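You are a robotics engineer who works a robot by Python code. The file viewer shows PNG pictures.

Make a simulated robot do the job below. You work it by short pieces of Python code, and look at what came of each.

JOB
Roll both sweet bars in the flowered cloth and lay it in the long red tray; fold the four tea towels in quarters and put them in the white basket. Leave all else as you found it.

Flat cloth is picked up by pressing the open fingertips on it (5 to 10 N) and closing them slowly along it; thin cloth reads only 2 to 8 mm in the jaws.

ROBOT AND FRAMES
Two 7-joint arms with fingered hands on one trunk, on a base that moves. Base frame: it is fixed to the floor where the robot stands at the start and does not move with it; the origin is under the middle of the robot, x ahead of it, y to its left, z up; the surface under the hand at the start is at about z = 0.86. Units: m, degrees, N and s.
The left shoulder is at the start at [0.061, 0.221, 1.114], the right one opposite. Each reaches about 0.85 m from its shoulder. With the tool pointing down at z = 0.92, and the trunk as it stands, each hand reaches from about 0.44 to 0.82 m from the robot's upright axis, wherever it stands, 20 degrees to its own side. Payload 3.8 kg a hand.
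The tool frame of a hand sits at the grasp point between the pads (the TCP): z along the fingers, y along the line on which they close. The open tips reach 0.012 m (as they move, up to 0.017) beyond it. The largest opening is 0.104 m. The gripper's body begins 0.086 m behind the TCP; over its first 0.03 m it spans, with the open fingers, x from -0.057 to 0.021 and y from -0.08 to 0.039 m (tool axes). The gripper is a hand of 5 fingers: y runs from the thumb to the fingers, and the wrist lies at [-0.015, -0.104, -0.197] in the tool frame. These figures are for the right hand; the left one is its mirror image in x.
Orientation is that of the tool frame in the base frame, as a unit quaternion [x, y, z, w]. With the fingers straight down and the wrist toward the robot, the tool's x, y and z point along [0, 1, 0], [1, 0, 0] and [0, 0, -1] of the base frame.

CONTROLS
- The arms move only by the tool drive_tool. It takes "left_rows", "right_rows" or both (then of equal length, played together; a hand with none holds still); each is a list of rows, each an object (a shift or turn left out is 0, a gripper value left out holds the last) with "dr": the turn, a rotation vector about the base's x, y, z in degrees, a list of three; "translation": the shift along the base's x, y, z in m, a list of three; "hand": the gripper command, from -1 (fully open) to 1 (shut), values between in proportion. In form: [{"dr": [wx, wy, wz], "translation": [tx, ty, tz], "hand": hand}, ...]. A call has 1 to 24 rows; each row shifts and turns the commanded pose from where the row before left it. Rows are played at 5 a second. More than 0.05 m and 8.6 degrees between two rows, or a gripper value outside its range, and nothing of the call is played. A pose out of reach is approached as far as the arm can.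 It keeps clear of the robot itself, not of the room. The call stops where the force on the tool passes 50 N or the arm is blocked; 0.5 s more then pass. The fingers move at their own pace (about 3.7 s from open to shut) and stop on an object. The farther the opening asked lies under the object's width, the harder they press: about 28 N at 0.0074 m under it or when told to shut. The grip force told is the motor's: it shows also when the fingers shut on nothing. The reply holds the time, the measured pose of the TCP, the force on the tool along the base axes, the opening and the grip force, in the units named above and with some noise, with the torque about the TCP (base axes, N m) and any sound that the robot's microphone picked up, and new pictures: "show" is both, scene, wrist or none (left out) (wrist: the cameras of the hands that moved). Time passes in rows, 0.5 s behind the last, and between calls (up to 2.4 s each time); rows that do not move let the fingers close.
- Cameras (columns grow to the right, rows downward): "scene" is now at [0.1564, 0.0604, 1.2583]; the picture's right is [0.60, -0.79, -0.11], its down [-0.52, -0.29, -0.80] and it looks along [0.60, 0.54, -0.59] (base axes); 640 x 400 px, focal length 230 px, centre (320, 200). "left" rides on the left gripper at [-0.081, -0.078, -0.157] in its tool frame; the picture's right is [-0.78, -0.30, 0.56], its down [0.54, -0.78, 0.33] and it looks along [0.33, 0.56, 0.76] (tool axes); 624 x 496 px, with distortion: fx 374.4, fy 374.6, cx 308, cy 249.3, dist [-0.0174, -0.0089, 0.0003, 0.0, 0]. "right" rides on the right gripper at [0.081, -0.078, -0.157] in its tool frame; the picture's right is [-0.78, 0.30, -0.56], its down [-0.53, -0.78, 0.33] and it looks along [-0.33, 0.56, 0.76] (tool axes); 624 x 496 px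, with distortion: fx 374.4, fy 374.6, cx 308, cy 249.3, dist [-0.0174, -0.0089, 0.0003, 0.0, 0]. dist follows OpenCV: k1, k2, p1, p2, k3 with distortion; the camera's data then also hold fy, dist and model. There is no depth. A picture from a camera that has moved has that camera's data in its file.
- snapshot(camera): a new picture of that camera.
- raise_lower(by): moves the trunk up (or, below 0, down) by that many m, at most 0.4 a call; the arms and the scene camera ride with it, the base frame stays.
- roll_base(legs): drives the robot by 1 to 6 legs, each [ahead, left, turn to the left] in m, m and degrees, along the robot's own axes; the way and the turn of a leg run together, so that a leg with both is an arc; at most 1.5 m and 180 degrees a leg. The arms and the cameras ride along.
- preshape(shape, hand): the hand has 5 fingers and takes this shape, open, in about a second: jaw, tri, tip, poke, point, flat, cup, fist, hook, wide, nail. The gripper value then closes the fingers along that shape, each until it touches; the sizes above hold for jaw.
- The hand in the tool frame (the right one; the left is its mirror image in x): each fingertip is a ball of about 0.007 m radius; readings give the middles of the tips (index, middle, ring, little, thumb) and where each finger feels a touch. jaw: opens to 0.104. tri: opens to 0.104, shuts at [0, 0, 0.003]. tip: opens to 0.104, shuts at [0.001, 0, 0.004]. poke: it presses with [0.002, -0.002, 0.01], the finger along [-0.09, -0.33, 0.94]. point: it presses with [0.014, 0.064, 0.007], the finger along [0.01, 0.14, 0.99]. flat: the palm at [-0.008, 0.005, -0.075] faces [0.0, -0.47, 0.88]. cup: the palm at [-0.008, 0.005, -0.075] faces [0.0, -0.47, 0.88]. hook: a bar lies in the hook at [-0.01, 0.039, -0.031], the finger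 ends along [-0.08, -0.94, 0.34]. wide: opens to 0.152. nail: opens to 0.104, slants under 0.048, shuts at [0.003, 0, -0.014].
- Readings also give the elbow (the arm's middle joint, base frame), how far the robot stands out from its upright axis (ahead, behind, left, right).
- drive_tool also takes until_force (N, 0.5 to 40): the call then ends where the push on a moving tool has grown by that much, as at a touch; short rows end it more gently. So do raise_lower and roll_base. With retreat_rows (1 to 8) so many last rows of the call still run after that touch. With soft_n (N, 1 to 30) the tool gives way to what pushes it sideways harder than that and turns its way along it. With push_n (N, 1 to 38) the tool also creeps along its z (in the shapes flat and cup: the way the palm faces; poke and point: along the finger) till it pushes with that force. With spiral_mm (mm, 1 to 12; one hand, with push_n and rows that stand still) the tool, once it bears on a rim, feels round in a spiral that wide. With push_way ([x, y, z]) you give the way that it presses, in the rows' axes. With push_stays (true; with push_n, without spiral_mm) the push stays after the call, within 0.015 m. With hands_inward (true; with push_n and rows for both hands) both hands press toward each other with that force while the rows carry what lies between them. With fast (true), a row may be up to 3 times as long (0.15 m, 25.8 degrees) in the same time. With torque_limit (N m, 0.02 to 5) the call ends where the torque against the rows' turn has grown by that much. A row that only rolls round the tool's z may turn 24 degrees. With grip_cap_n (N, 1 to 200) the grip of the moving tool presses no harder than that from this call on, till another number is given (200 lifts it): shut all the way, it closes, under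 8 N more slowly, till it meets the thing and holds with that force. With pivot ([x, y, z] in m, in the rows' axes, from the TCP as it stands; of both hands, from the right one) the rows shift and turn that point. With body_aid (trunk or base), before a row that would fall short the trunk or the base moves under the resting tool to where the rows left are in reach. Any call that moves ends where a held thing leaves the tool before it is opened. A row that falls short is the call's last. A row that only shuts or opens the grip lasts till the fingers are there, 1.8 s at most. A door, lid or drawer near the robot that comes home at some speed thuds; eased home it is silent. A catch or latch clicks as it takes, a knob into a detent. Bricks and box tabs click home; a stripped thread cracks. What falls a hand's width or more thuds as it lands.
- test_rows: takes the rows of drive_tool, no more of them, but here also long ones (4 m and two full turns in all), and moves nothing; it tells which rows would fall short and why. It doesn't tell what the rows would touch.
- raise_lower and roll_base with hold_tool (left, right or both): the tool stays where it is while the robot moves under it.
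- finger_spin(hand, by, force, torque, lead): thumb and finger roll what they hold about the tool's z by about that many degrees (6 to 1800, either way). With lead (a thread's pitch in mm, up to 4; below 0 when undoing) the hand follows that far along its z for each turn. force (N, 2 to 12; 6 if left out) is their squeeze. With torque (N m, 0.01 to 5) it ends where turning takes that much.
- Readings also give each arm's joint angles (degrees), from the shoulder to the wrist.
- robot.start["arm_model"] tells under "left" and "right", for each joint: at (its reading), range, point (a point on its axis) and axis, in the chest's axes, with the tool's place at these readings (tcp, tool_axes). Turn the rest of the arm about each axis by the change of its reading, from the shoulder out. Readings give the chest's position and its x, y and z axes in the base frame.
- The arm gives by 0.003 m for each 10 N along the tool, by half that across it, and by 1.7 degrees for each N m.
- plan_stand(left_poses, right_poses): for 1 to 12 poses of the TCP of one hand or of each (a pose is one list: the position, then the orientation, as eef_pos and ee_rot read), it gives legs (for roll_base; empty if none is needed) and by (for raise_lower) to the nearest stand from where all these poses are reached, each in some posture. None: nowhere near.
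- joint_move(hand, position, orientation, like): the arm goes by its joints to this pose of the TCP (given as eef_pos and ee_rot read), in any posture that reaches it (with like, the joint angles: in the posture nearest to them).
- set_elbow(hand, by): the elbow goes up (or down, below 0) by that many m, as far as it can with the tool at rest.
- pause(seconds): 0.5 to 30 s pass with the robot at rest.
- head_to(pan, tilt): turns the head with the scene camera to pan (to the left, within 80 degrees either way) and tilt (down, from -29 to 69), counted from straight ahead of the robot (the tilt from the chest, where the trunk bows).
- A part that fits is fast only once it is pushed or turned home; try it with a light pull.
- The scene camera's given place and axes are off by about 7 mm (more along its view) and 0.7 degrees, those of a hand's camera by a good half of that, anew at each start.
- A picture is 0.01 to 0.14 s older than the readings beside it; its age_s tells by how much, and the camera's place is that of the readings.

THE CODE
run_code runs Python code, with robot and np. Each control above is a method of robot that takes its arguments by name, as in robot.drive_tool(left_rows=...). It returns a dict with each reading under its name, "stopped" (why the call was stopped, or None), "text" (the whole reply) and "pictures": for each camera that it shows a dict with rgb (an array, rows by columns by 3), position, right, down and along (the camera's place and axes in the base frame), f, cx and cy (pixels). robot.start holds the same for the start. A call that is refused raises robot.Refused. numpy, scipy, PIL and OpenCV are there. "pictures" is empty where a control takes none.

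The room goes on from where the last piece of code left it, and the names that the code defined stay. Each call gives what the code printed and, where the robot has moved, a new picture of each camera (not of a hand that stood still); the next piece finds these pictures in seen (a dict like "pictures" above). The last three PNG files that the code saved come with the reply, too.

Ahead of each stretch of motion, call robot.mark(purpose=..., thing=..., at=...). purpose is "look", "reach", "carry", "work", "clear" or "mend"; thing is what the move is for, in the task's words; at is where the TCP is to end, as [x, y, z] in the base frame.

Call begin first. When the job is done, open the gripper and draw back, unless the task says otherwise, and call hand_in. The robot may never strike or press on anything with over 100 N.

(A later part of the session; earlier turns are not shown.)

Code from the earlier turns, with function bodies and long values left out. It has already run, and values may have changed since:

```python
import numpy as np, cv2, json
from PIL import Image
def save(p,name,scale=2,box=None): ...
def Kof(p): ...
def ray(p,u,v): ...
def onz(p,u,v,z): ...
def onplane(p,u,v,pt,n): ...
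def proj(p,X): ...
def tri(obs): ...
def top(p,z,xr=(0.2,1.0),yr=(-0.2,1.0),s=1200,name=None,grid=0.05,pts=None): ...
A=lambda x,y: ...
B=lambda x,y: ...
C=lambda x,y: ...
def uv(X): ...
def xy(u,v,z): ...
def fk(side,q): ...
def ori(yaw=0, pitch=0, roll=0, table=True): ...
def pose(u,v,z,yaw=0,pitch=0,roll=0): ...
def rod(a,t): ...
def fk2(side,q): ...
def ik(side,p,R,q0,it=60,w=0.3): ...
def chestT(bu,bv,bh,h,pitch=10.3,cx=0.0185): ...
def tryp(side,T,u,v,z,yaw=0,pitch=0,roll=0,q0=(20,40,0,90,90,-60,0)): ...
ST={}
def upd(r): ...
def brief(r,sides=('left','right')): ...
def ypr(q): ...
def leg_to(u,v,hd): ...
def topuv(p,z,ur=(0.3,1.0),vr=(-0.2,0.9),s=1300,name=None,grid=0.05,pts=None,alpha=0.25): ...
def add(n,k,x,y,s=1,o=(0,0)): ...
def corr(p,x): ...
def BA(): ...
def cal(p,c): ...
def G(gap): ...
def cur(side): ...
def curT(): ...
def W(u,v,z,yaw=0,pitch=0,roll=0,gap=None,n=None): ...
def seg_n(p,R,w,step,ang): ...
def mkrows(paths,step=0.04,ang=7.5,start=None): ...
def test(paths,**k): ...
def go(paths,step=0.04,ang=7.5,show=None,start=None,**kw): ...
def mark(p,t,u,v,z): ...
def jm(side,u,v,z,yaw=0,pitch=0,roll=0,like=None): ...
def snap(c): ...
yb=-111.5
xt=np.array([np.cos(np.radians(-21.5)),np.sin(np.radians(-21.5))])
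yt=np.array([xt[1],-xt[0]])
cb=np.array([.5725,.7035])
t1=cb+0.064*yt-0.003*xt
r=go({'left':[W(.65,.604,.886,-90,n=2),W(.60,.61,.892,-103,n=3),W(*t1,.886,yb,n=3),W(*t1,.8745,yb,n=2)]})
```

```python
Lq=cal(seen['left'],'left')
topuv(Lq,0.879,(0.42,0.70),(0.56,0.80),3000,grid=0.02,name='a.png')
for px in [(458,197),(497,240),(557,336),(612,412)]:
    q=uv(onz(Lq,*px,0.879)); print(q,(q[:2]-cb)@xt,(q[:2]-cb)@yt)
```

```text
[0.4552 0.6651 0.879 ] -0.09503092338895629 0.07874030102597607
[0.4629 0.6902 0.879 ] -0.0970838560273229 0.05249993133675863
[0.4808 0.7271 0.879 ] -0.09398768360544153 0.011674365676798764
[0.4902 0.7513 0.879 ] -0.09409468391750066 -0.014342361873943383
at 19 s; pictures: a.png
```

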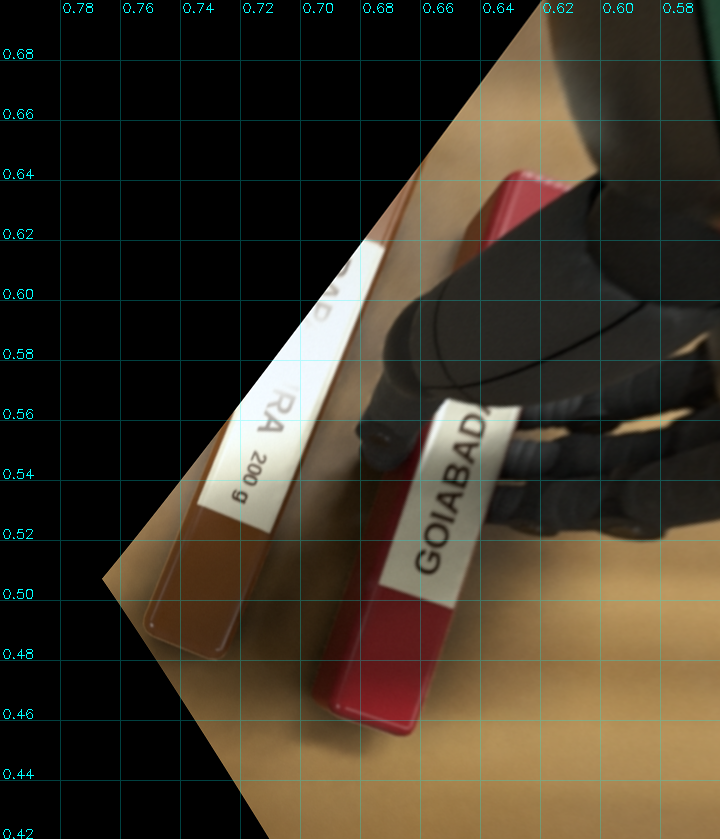

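```python
t2=t1-0.010*yt; t3=cb+0.028*yt-0.004*xt
mark('carry','red sweet bar',*t2,.874)
r=go({'left':[W(*t2,.8743,yb,n=2),W(*t2,.8743,yb,gap=.034,n=2)]})
mark('reach','both sweet bars',*t3,.874)
r=go({'left':[W(*t2,.90,yb,gap=.034,n=2),W(*t3,.906,yb,gap=.104,n=12),W(*t3,.893,yb,n=2)]})
Lq=snap('left'); topuv(Lq,0.879,(0.42,0.70),(0.56,0.80),3000,grid=0.02,name='a.png')
for px in ST['left_fingertips']:
    p,R=cur('left'); q=uv(p+R.apply(px)); print(q,(q[:2]-cb)@xt,(q[:2]-cb)@yt)
```

```text
t=21.5 stopped=None base=[ 0.063  0.399 -0.5  ] chest=[0.051 0.4   1.224]
 l uvz=[0.5501 0.6544 0.8735] ypr=[-111.4   -0.2   -0. ] F=[-0.2  0.   0.2] gap=0.0343 g=0.1 q=[ 59  47 -58  69 104 -89 -96]
  # left_mean force: [-0.29, -0.39, 0.26]
  # right_mean force: [0.1, 0.01, -0.18]
  # left joints allow a turn about the tool's z of: [90.0, -240.0]
t=25.0 stopped=None base=[ 0.063  0.399 -0.5  ] chest=[0.052 0.4   1.223]
 l uvz=[0.5586 0.6781 0.8931] ypr=[-111.5    0.3    0.3] F=[-0.2  0.4 -0.2] gap=0.0991 g=0.0 q=[ 62  48 -59  66 105 -92 -99]
  # left joints allow a turn about the tool's z of: [80.0, -250.0]
[0.5315 0.6258 0.8898] -0.009621423384015552 0.08732889516505268
[0.5465 0.6186 0.8898] 0.006879471211395046 0.08852058251370513
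[0.562  0.6129 0.8929] 0.02346557936743713 0.08809477987223029
[0.5778 0.6092 0.9128] 0.039474628497527156 0.08577407876502319
[0.5804 0.7344 0.8917] -0.003993601835371126 -0.03168634157747429
at 25 s; pictures: scene, left, a.png
```

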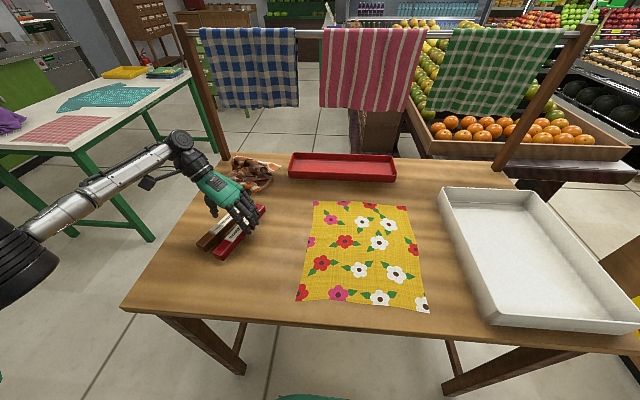

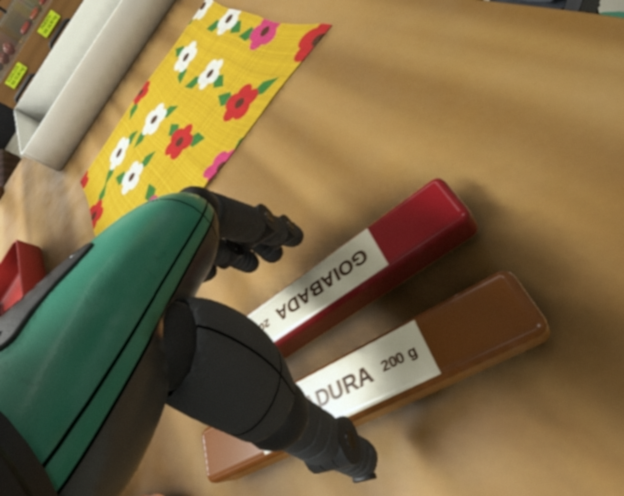

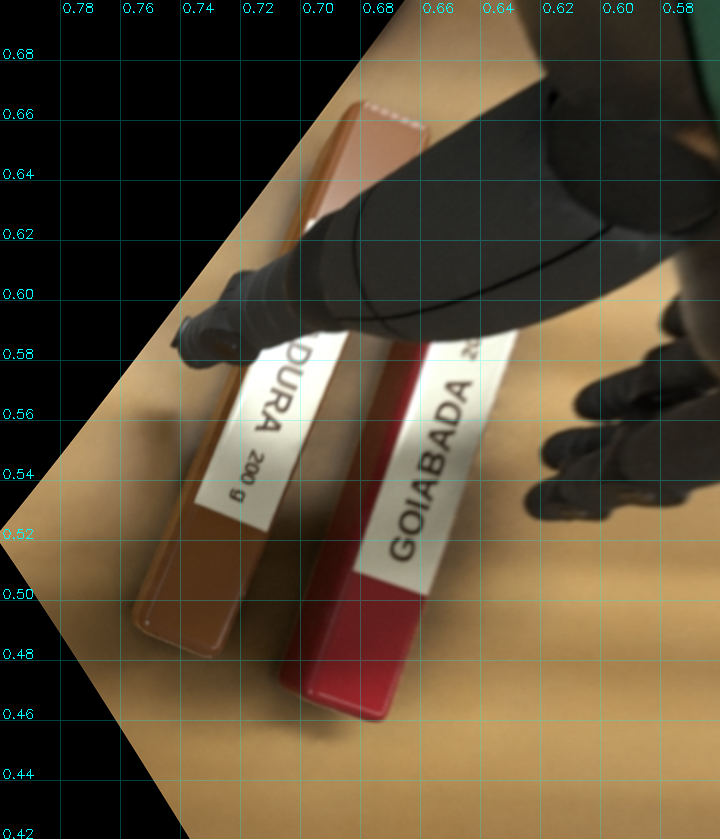

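```python
r=go({'left':[W(*t3,.874,yb,n=2),W(*t3,.874,yb,gap=0,n=11)]},grip_cap_n=20)
print(ST['left_fingertips'])
mark('carry','both sweet bars',.595,.333,.876)
r=go({'left':[W(*t3,.89,yb,n=2)]})
print(ST['left_fingertips'],ST['left_ft_torque'])
Lq=snap('left'); topuv(Lq,0.895,(0.42,0.70),(0.56,0.80),3000,grid=0.02,name='a.png')
```

```text
t=33.3 stopped=None base=[ 0.063  0.399 -0.5  ] chest=[0.052 0.4   1.223]
 l uvz=[0.5587 0.6789 0.8731] ypr=[-111.4    0.    -0.5] F=[ 0.2 -0.1 -2.4] gap=0.0513 g=20.2 q=[  61   46  -59   63  104  -92 -100]
  # left_mean force: [0.07, 0.04, -2.31]
  # left_touch: [[-0.0059, 0.0289, 0.0044], [0.0102, 0.0277, 0.0028], [0.0273, 0.027, -0.0009], [0.0417, 0.0276, -0.0114], [-0.0003, -0.0307, 0.0041]]
  # right_mean force: [-0.08, 0.08, -0.14]
  # left joints allow a turn about the tool's z of: [80.0, -250.0]
[[-0.0063, 0.034, 0.005], [0.0115, 0.0323, 0.0033], [0.0274, 0.0331, 0.0004], [0.0421, 0.031, -0.013], [-0.0004, -0.0361, 0.0037]]
t=34.2 stopped=None base=[ 0.063  0.399 -0.5  ] chest=[0.052 0.4   1.223]
 l uvz=[0.5586 0.6794 0.8898] ypr=[-111.9   -0.3    0.3] F=[-0.2 -0.1 -3.9] gap=0.0513 g=20.2 q=[ 61  48 -58  66 104 -92 -99]
  # left_touch: [[-0.006, 0.0287, 0.0039], [0.0107, 0.0275, 0.0031], [0.0268, 0.027, -0.0011], [0.042, 0.027, -0.01], [0.0002, -0.0312, 0.0035]]
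  # left joints allow a turn about the tool's z of: [80.0, -250.0]
[[-0.0061, 0.0337, 0.0037], [0.0115, 0.0323, 0.0033], [0.0274, 0.0331, 0.0004], [0.0421, 0.031, -0.013], [-0.0004, -0.0361, 0.0037]] [0.0, 0.0, 0.0]
at 34 s; pictures: scene, left, a.png
```

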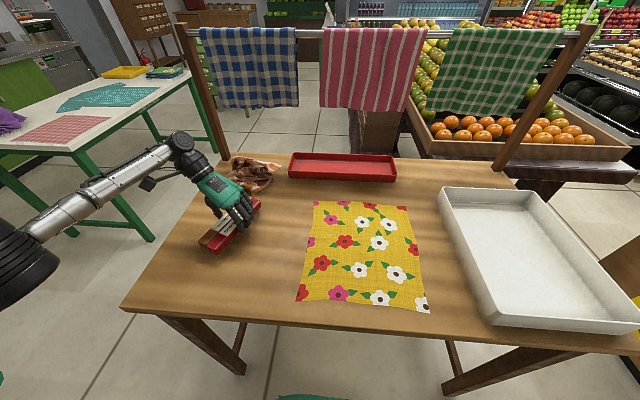

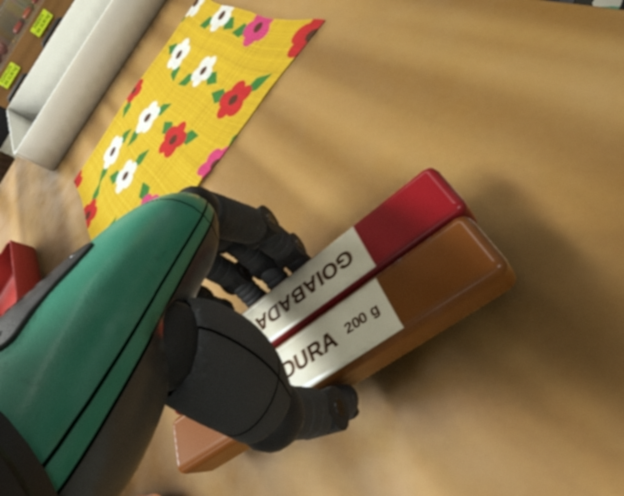

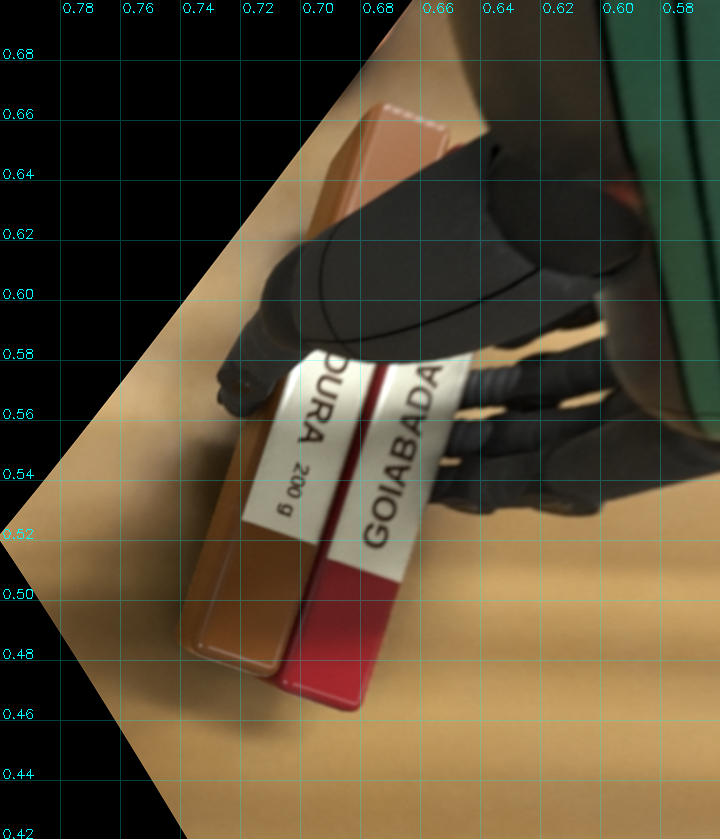

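```python
def mkrows(paths,step=0.04,ang=7.5,start=None):
    st={s:(start[s] if start and s in start else cur(s)) for s in paths}; rows={s:[] for s in paths}
    K=len(next(iter(paths.values())))
    for k in range(K):
        n=max(seg_n(*st[s],paths[s][k],step,ang) for s in paths)
        for s in paths:
            w=paths[s][k];p,R=st[s];d=(w['p']-p)/n;dr=np.degrees((w['R']*R.inv()).as_rotvec())/n
            for i in range(n):
                row={'translation':[float(x) for x in d],'dr':[float(x) for x in dr]}
                if w['gap'] is not None and i==0: row['hand']=G(w['gap'])
                rows[s].append(row)
            st[s]=(w['p'],w['R'])
    return rows
path={'left':[W(.56,.65,.915,-102,n=2),W(.58,.50,.925,-55,n=7),W(.595,.36,.91,-10,n=6),W(.595,.332,.892,-2.8,n=2),W(.595,.332,.884,-2.8,n=1)]}
test(path)
r=go(path)
r=go({'left':[W(.595,.332,.872,-2.8,n=4)]},until_force=3.5)
Lq=snap('left'); Sq=snap('scene')
Image.fromarray(np.hstack([topuv(p,0.882,(0.36,0.74),(0.16,0.52),2000,grid=0.02) for p in (Lq,Sq)])).save('a.png')
```

```text
18 rows: every row is in reach
left fingertips at the last pose, as now bent (base frame): [[0.55, 0.443, 0.88], [0.546, 0.46, 0.881], [0.544, 0.476, 0.885], [0.539, 0.49, 0.898], [0.48, 0.438, 0.882]]
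t=40.6 stopped=None base=[ 0.063  0.399 -0.5  ] chest=[0.052 0.4   1.224]
 l uvz=[0.5938 0.3312 0.8828] ypr=[-2.7 -0.1 -0.1] F=[-0.1  0.4 -3.9] gap=0.0513 g=20.1 q=[ 60  11 -73  84  23 -80  66]
  # left_touch: [[-0.0066, 0.0285, 0.0052], [0.0105, 0.0286, 0.0031], [0.026, 0.0273, -0.0006], [0.0418, 0.0271, -0.0095], [0.0, -0.0306, 0.0047]]
  # left joints allow a turn about the tool's z of: [120.0, -70.0]
t=42.0 stopped=None base=[ 0.063  0.399 -0.5  ] chest=[0.051 0.4   1.224]
 l uvz=[0.5954 0.3322 0.8741] ypr=[-2.8  0.2 -0. ] F=[-0.1 -0.2 -0.7] gap=0.0513 g=20.0 q=[ 60  11 -73  84  22 -78  66]
  # left_touch: [[-0.0062, 0.0295, 0.0036], [0.0109, 0.0282, 0.0027], [0.0264, 0.027, -0.0009], [0.0426, 0.0267, -0.0106], [-0.001, -0.0309, 0.0041]]
  # left joints allow a turn about the tool's z of: [110.0, -70.0]
at 42 s; pictures: scene, left, a.png
```

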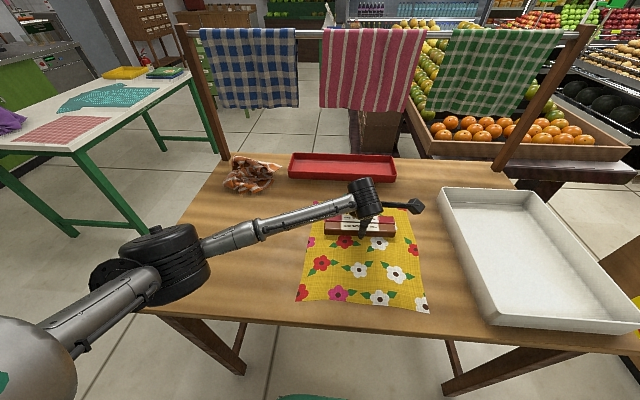

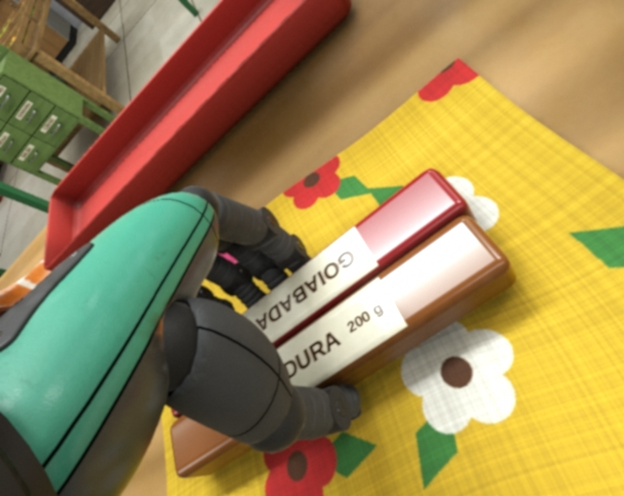

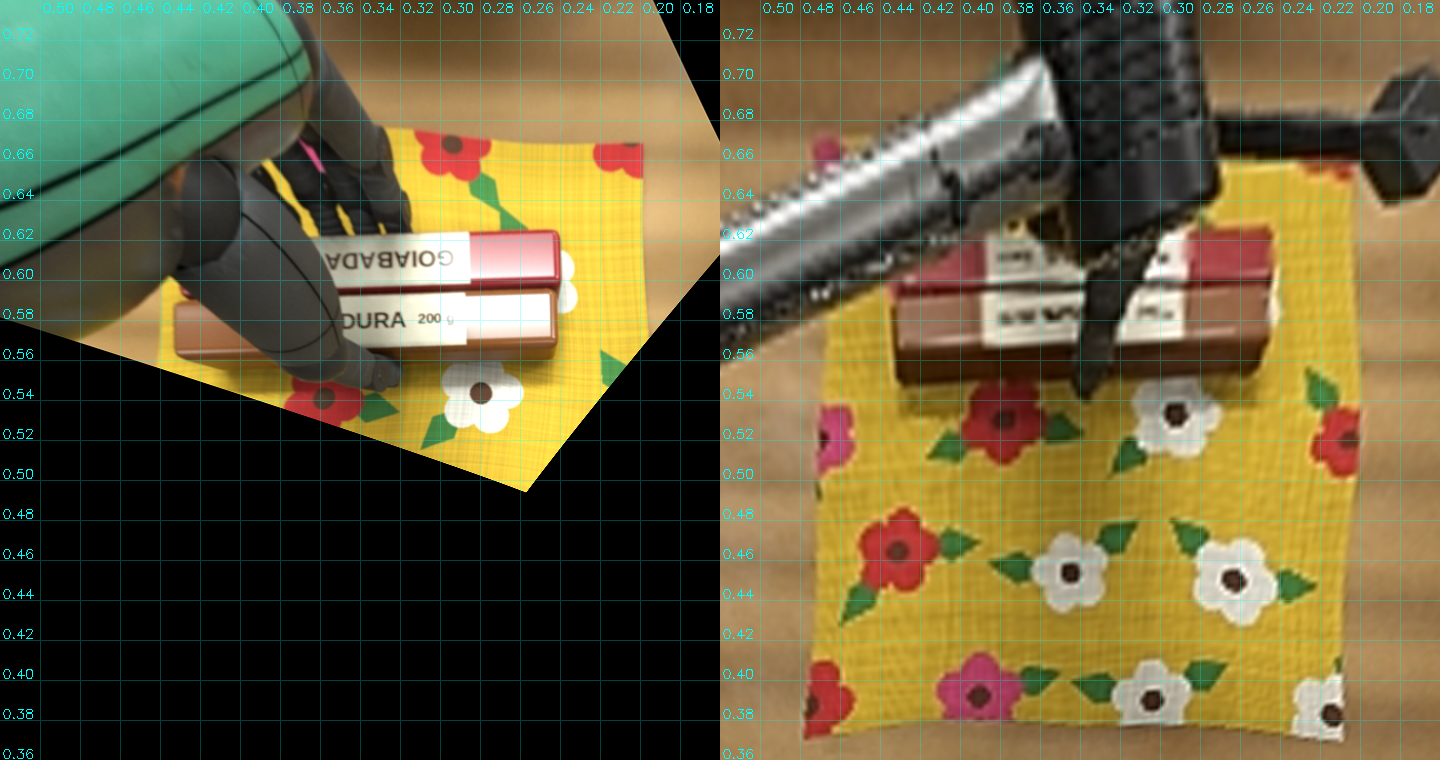

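```python
mark('carry','both sweet bars',.578,.332,.874)
r=go({'left':[W(.5945,.332,.882,-2.8,n=1),W(.579,.332,.882,-2.8,n=2),W(.578,.332,.874,-2.8,n=2),W(.578,.332,.874,-2.8,gap=.068,n=1)]})
mark('reach','far edge of the flowered cloth',.672,.421,.868)
r=go({'left':[W(.578,.332,.91,-2.8,gap=.068,n=2),W(.62,.38,.93,-14,gap=.026,n=3),W(.668,.425,.91,-25,n=4)]})
mark('reach','far edge of the flowered cloth',.672,.251,.868)
q=tryp('right',curT(),.66,.235,.95,25)
```

```text
t=45.0 stopped=None base=[ 0.063  0.399 -0.5  ] chest=[0.051 0.4   1.224]
 l uvz=[0.578  0.3323 0.8741] ypr=[-2.8  0.2 -0. ] F=[-0.1  0.   0. ] gap=0.0660 g=0.1 q=[ 59  12 -74  88  21 -80  69]
  # left joints allow a turn about the tool's z of: [120.0, -70.0]
t=47.3 stopped=None base=[ 0.063  0.399 -0.5  ] chest=[0.052 0.4   1.224]
 l uvz=[0.6681 0.4247 0.9105] ypr=[-24.8  -0.    0.2] F=[-0.1  0.2 -0.1] gap=0.0258 g=0.0 q=[ 65  24 -67  79  46 -61  28]
  # left joints allow a turn about the tool's z of: [70.0, -100.0]
r (0.66, 0.235, 0.95, 25, 0, 0) [ 58.  39. -50.  88.  54. -66.  11.] err 0.000 elbow [0.29 0.01 1.09]
at 47 s; pictures: scene, left
```

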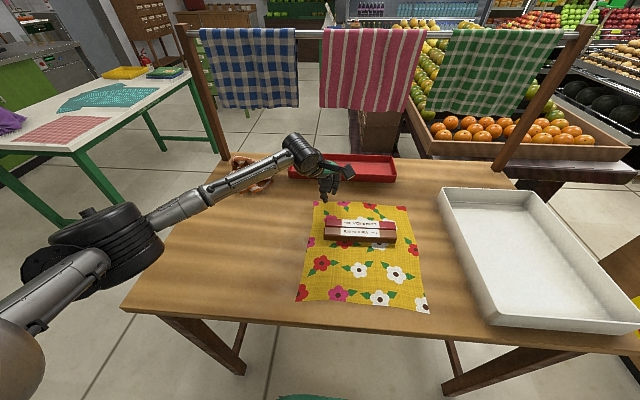

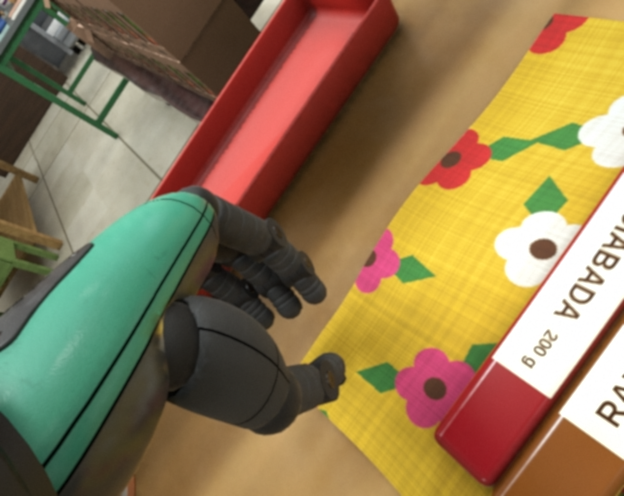

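```python
def simjm(side,q1,n=10):
    c,Rc=curT(); q0=np.array(ST[side+'_joint angles']); out=[]
    for t in np.linspace(0,1,n):
        p,R,pts,_=fk2(side,q0+(np.array(q1)-q0)*t); out.append(np.r_[uv(c+Rc@p),uv(c+Rc@pts[5]),uv(c+Rc@pts[3])])
    print(np.round(out,2)); return np.array(out)
o=simjm('right',q)
```

```text
[[0.49 0.4  1.49 0.39 0.39 1.68 0.26 0.19 1.46]
 [0.52 0.49 1.46 0.45 0.37 1.64 0.3  0.17 1.42]
 [0.52 0.54 1.48 0.5  0.34 1.58 0.33 0.15 1.39]
 [0.55 0.54 1.53 0.54 0.32 1.52 0.35 0.12 1.34]
 [0.62 0.49 1.55 0.57 0.3  1.46 0.36 0.1  1.3 ]
 [0.72 0.42 1.51 0.59 0.27 1.39 0.37 0.08 1.25]
 [0.8  0.33 1.4  0.6  0.25 1.33 0.36 0.07 1.2 ]
 [0.82 0.28 1.24 0.6  0.22 1.26 0.34 0.05 1.16]
 [0.77 0.24 1.08 0.59 0.2  1.2  0.32 0.03 1.12]
 [0.66 0.23 0.95 0.57 0.18 1.15 0.29 0.01 1.09]]
at 47 s; pictures: none, as the robot has not moved
```

```python
q=tryp('right',curT(),.57,.21,1.0,25); o=simjm('right',q)
if o[:,0].max()<0.78:
    r=jm('right',.57,.21,1.0,25,like=q)
    if not r['stopped']:
        r=go({'right':[W(.64,.24,.945,25,gap=.026,n=6),W(.668,.25,.91,25,n=5)]})
Lq=snap('left');Rq=snap('right')
pts=[]
for s in('left','right'):
    p,R=cur(s); pts+=[uv(p+R.apply(t)) for t in ST[s+'_fingertips']]
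print(np.array(pts))
Image.fromarray(np.vstack([topuv(p,0.857,(0.56,0.74),(0.16,0.52),3000,grid=0.02,pts=pts) for p in (Lq,Rq)])).save('a.png')
```

```text
r (0.57, 0.21, 1.0, 25, 0, 0) [ 55.  57. -49. 113.  61. -69.  21.] err 0.000 elbow [ 0.24 -0.06  1.13]
[[ 0.49  0.4   1.49  0.39  0.39  1.68  0.26  0.19  1.46]
 [ 0.51  0.48  1.46  0.45  0.36  1.64  0.3   0.16  1.42]
 [ 0.51  0.53  1.48  0.49  0.33  1.58  0.33  0.12  1.38]
 [ 0.53  0.52  1.53  0.53  0.3   1.52  0.35  0.09  1.34]
 [ 0.59  0.46  1.56  0.55  0.27  1.46  0.35  0.06  1.29]
 [ 0.67  0.38  1.52  0.55  0.24  1.4   0.35  0.04  1.24]
 [ 0.74  0.31  1.41  0.55  0.21  1.34  0.33  0.01  1.2 ]
 [ 0.75  0.25  1.26  0.54  0.19  1.29  0.3  -0.01  1.17]
 [ 0.69  0.23  1.11  0.51  0.17  1.24  0.27 -0.04  1.14]
 [ 0.57  0.21  1.    0.48  0.15  1.2   0.24 -0.06  1.13]]
t=52.3 stopped=None base=[ 0.063  0.399 -0.5  ] chest=[0.051 0.4   1.224]
 r uvz=[0.5702 0.2103 0.9996] ypr=[24.9 -0.1 -0.1] F=[-0.1 -0.1  0.1] gap=0.1037 g=0.0 q=[ 54  56 -48 112  60 -70  21]
t=55.0 stopped=None base=[ 0.063  0.399 -0.5  ] chest=[0.051 0.4   1.224]
 r uvz=[0.6686 0.2495 0.9098] ypr=[24.9  0.1 -0.1] F=[-0.  -0.1  0. ] gap=0.0276 g=0.0 q=[ 57  36 -54  83  52 -60  12]
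  # right joints allow a turn about the tool's z of: [120.0, -70.0]
[[0.6836 0.411  0.9067]
 [0.6909 0.4271 0.9068]
 [0.6988 0.4416 0.9102]
 [0.7068 0.4538 0.9235]
 [0.6499 0.4333 0.9078]
 [0.6847 0.2636 0.9056]
 [0.692  0.2486 0.9062]
 [0.6982 0.2338 0.9098]
 [0.707  0.2205 0.9223]
 [0.6499 0.2405 0.9071]]
at 55 s; pictures: scene, right, a.png
```

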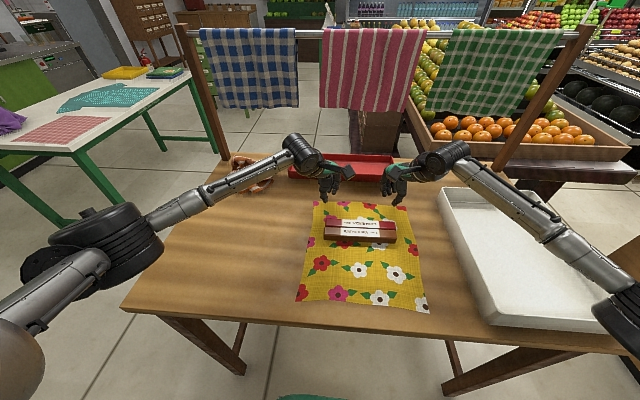

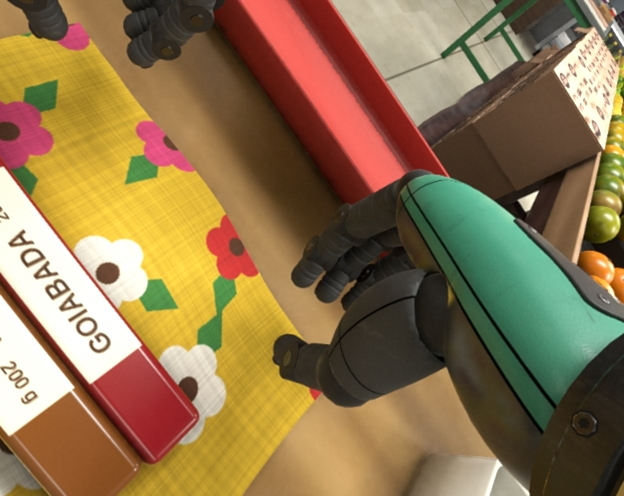

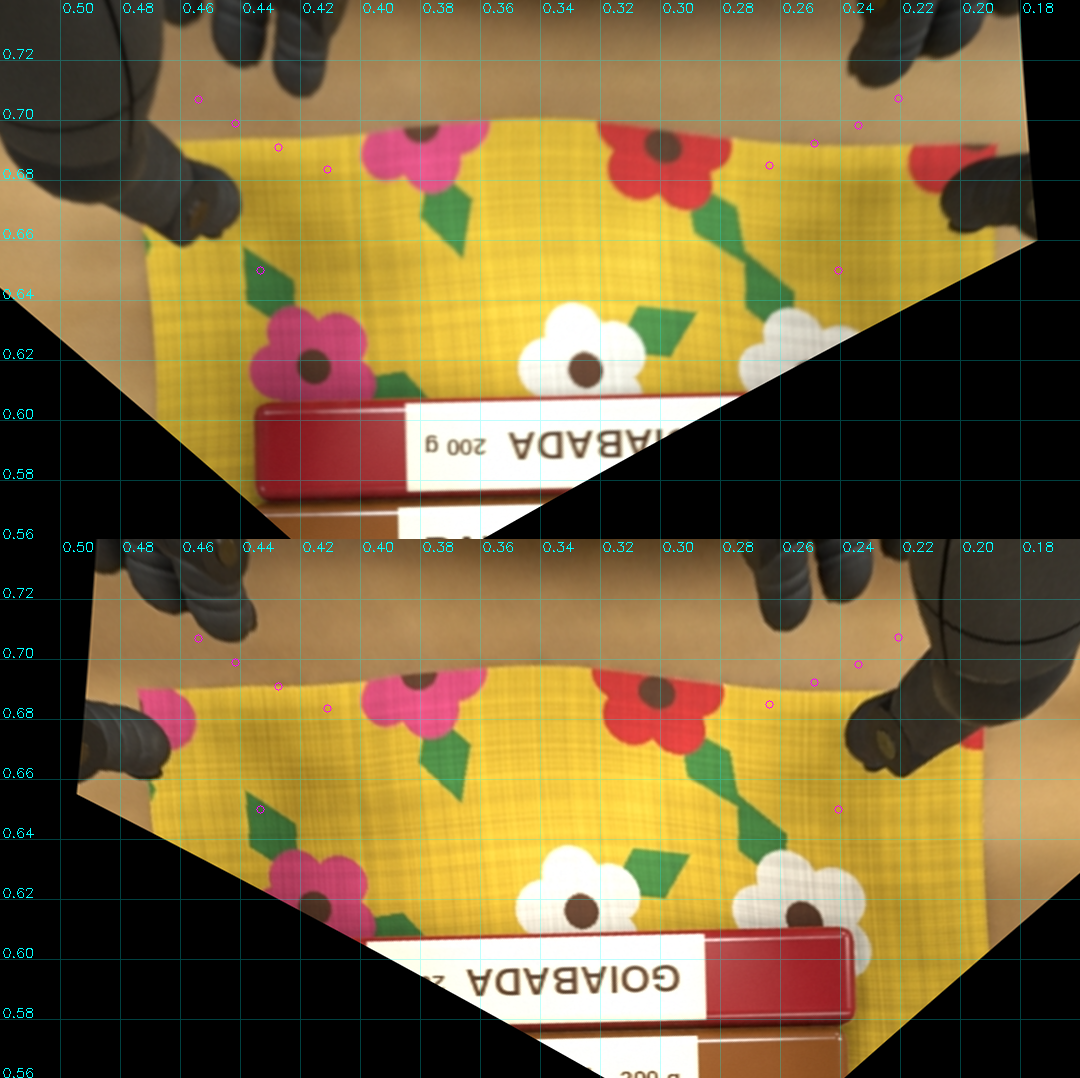

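```python
mark('reach','far edge of the flowered cloth',.665,.425,.867)
r=go({'left':[W(.665,.425,.872,-25,n=3)],'right':[W(.663,.25,.872,25,n=3)]})
def still(sides,n,gap=None,**kw):
    rows=[{'translation':[0,0,0]} for i in range(n)]
    if gap is not None: rows[0]['hand']=G(gap)
    return brief(robot.drive_tool(**{s+'_rows':rows for s in sides},**kw),sides)
r=still(('left','right'),4,push_n=6)
for s in('left','right'): print(ST[s+'_fingertips'])
```

```text
t=56.1 stopped=None base=[ 0.063  0.399 -0.5  ] chest=[0.051 0.4   1.224]
 l uvz=[0.6649 0.4249 0.8719] ypr=[-25.2  -0.2  -0.1] F=[-0.1  0.1  0. ] gap=0.0258 g=0.1 q=[ 62  23 -68  76  44 -57  27]
 r uvz=[0.6624 0.2509 0.8718] ypr=[24.9 -0.   0.3] F=[0.  0.  0.1] gap=0.0276 g=0.0 q=[ 53  35 -55  81  50 -56  12]
  # left joints allow a turn about the tool's z of: [60.0, -90.0]
  # right joints allow a turn about the tool's z of: [120.0, -70.0]
t=57.4 stopped=None base=[ 0.063  0.399 -0.5  ] chest=[0.05  0.4   1.224]
 l uvz=[0.6651 0.4248 0.87  ] ypr=[-25.2  -0.2  -0. ] F=[0.1 0.9 6.6] gap=0.0267 g=0.0 q=[ 62  23 -68  75  44 -56  27]
 r uvz=[0.6623 0.2512 0.8666] ypr=[24.9  0.2  0.4] F=[-1.2 -0.7  5.6] gap=0.0267 g=8.7 q=[ 53  35 -55  81  50 -55  11]
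  # left_mean force: [0.36, 0.61, 4.08]
  # right_mean force: [-0.04, -0.33, 2.66]
  # left joints allow a turn about the tool's z of: [70.0, -90.0]
  # right joints allow a turn about the tool's z of: [120.0, -70.0]
[[-0.0061, 0.0199, 0.0038], [0.0116, 0.0198, 0.0038], [0.028, 0.0209, 0.0004], [0.0425, 0.0232, -0.0128], [0.0001, -0.0201, 0.0027]]
[[0.0055, 0.0165, 0.0032], [-0.011, 0.0187, 0.0032], [-0.0276, 0.0156, -0.0004], [-0.0426, 0.0179, -0.0113], [-0.0004, -0.0183, 0.0025]]
at 58 s; pictures: scene, right, left
```

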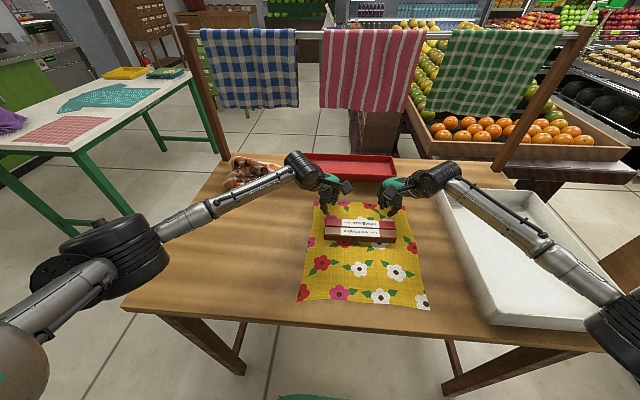

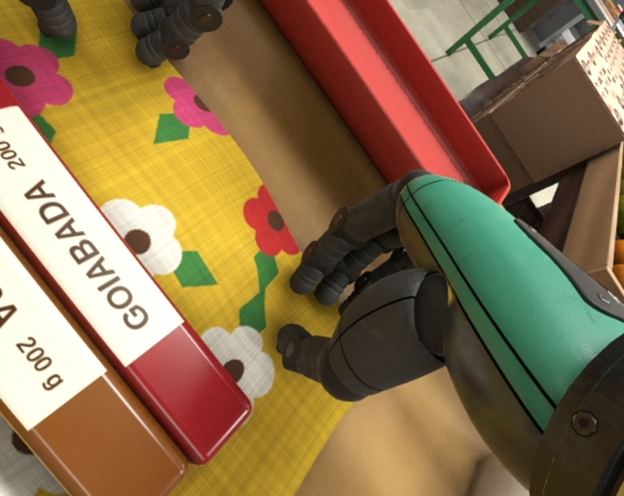

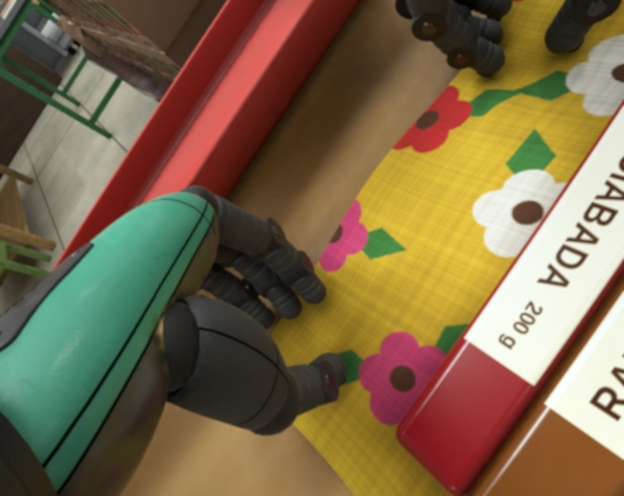

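```python
def pinch(sides,shift=0.013,nsh=4,ntot=7,push=6,cap=None,extra=None):
    a={}
    for s in sides:
        p,R=cur(s); y=R.apply([0,1,0]); y[2]=0; y/=np.linalg.norm(y)
        sh=shift[s] if isinstance(shift,dict) else shift
        rows=[{'translation':[float(x) for x in (-y*sh/nsh if i<nsh else 0*y)]} for i in range(ntot)]
        rows[0]['hand']=1.0; a[s+'_rows']=rows
    if cap: a['grip_cap_n']=cap
    r=brief(robot.drive_tool(**a,push_n=push),sides)
    for s in sides: print(ST[s+'_fingertips'])
    return r
mark('work','far flap of the flowered cloth',.55,.42,.895)
r=pinch(('left','right'),cap=25)
Lq=snap('left');Rq=snap('right')
Image.fromarray(np.hstack([cv2.resize(p['rgb'][150:450,150:470],None,fx=2.5,fy=2.5,interpolation=cv2.INTER_CUBIC) for p in (Lq,Rq)])).save('a.png')
```

```text
t=59.7 stopped=None base=[ 0.063  0.399 -0.5  ] chest=[0.05  0.4   1.224]
 l uvz=[0.6525 0.4291 0.8699] ypr=[-25.2   0.1  -0.1] F=[ 1.1 -2.1  4.7] gap=0.0000 g=24.5 q=[ 60  25 -68  80  43 -57  28]
 r uvz=[0.651  0.247  0.8677] ypr=[25.2  0.6  0.2] F=[-0.9  1.1  7.3] gap=0.0000 g=25.3 q=[ 52  37 -55  84  50 -55  12]
  # left_mean force: [1.8, -3.07, 6.13]
  # right_mean force: [0.19, 3.57, 6.31]
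  # left joints allow a turn about the tool's z of: [70.0, -100.0]
  # right joints allow a turn about the tool's z of: [130.0, -70.0]
[[-0.0058, 0.0091, 0.0037], [0.0106, -0.0009, 0.0042], [0.0282, -0.0003, 0.0001], [0.0429, 0.0024, -0.0126], [-0.0005, 0.0003, 0.0022]]
[[0.0057, -0.0001, 0.0028], [-0.0114, 0.0057, 0.0038], [-0.027, -0.0004, 0.0008], [-0.0434, 0.0021, -0.0121], [-0.0022, 0.0007, 0.0005]]
at 60 s; pictures: scene, right, left, a.png
```

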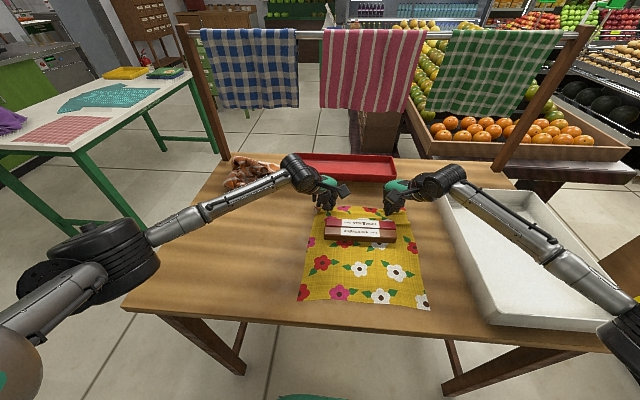

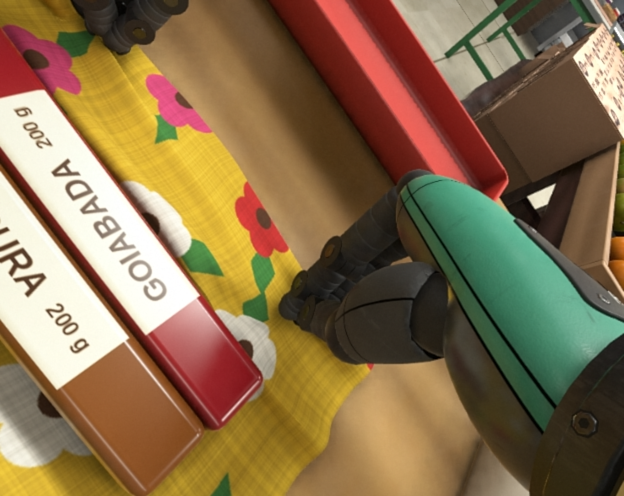

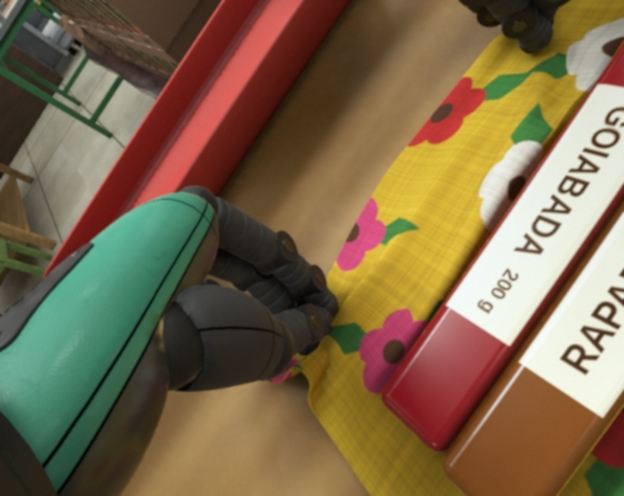

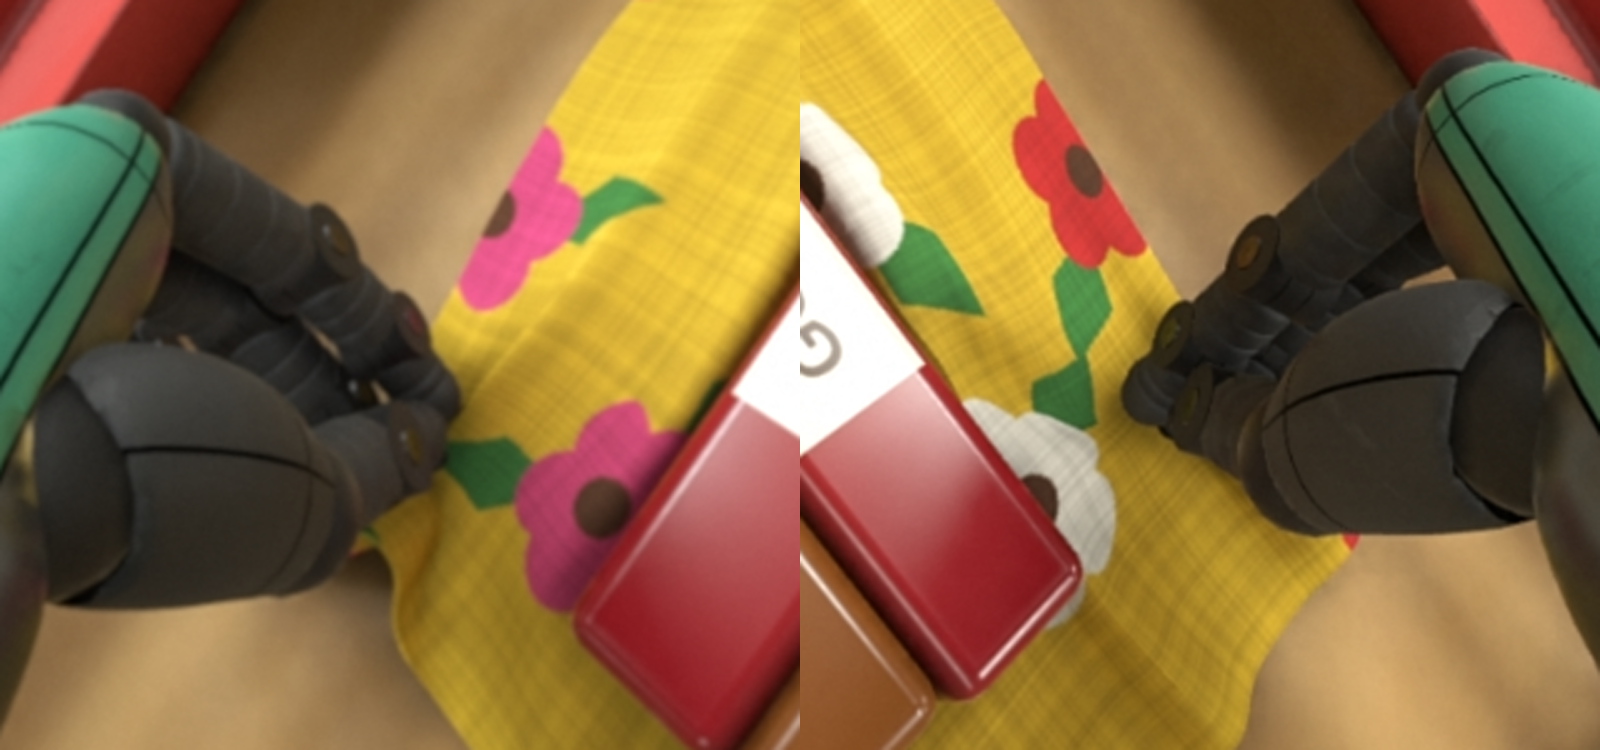

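```python
r=go({'left':[W(.645,.425,.892,-25,5,n=3)],'right':[W(.645,.25,.89,25,5,n=3)]})
for s in('left','right'): print(ST[s+'_fingertips'])
Lq=snap('left');Rq=snap('right')
Image.fromarray(np.hstack([cv2.resize(p['rgb'][150:450,150:470],None,fx=2.5,fy=2.5,interpolation=cv2.INTER_CUBIC) for p in (Lq,Rq)])).save('a.png')
```

```text
t=61.1 stopped=None base=[ 0.063  0.399 -0.5  ] chest=[0.051 0.4   1.224]
 l uvz=[0.6455 0.4263 0.8886] ypr=[-25.2   4.6  -0.4] F=[-0.   0.3 -0.1] gap=0.0000 g=26.0 q=[ 59  29 -66  87  38 -56  33]
 r uvz=[0.6442 0.2481 0.8852] ypr=[25.1  4.4  0.2] F=[ 0.4 -0.3 -0.1] gap=0.0000 g=25.2 q=[ 49  41 -53  91  48 -54  15]
  # left joints allow a turn about the tool's z of: [90.0, -120.0]
  # right joints allow a turn about the tool's z of: [140.0, -90.0]
[[-0.0085, 0.0096, 0.0036], [0.0078, -0.0038, 0.0027], [0.0282, -0.0003, 0.0001], [0.0429, 0.0024, -0.0126], [-0.003, 0.0038, 0.0001]]
[[0.0057, -0.0001, 0.0028], [-0.0111, 0.0055, 0.0053], [-0.027, -0.0004, 0.0008], [-0.0434, 0.0021, -0.0121], [-0.0024, 0.0028, 0.0005]]
at 61 s; pictures: scene, right, left, a.png
```

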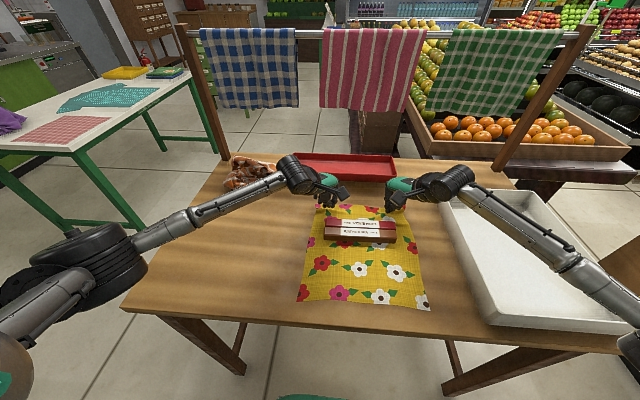

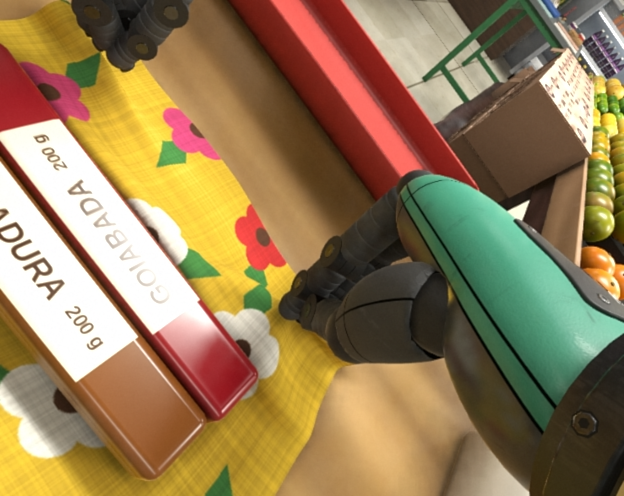

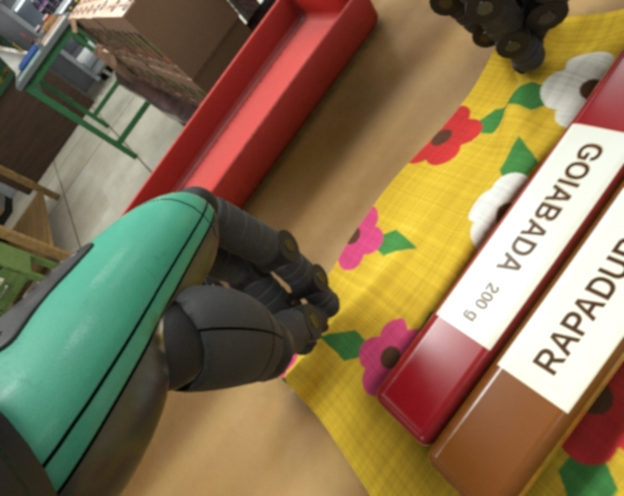

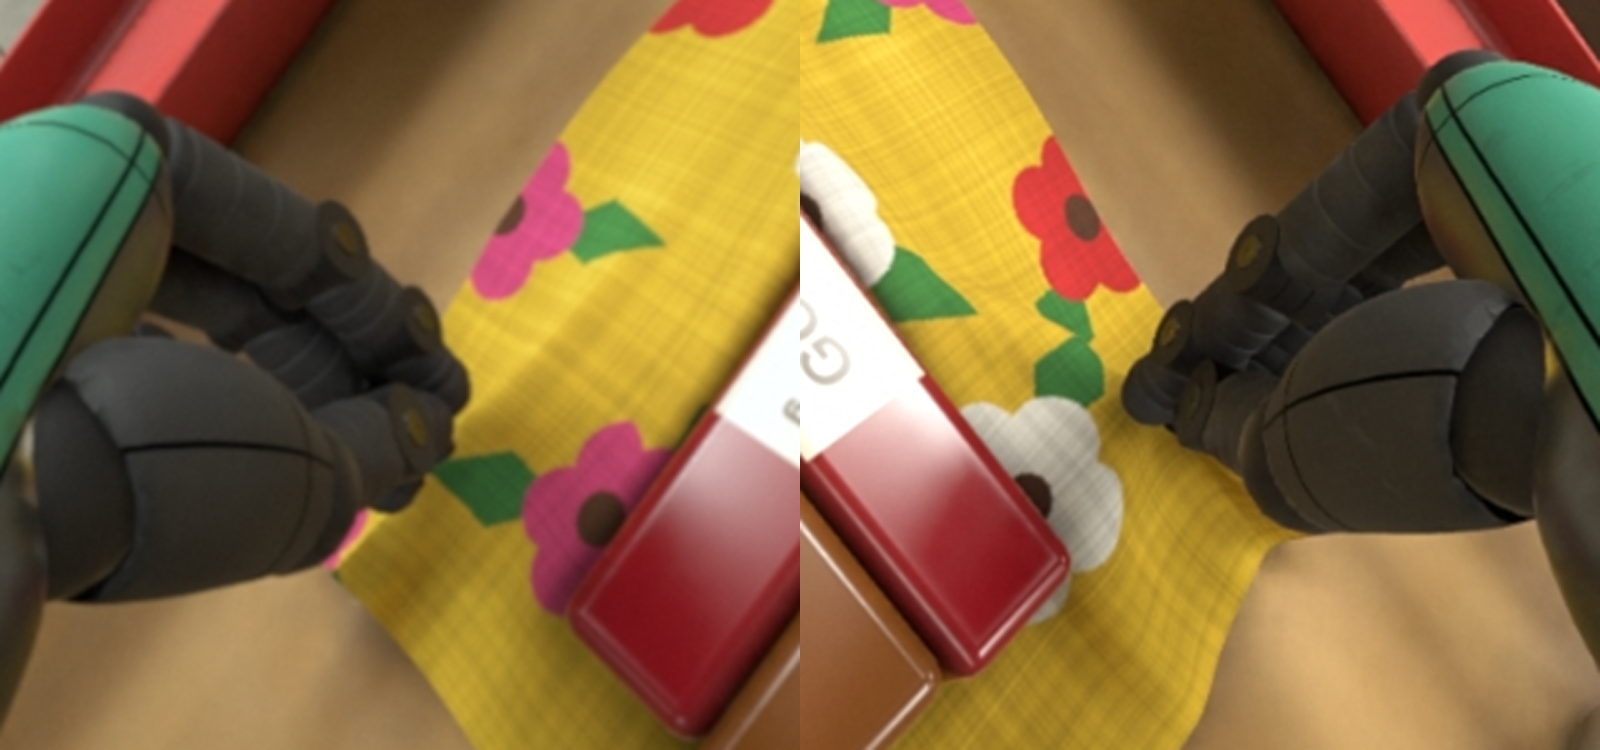

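```python
for a,b in [((448,133),(262,236)),((355,235),(198,141)),((391,357),(45,92))]:
    X,e=tri([(Lq,*a),(Rq,*b)]); print(uv(X),e)
Sq=snap('scene'); save(Sq,'a.png',7,(270,160,450,280))
```

```text
[0.6651 0.296  0.8677] [0.0007, 0.0007]
[0.6865 0.3721 0.8502] [0.003, 0.003]
[0.6129 0.4139 0.8629] [0.0014, 0.0014]
at 61 s; pictures: a.png
```

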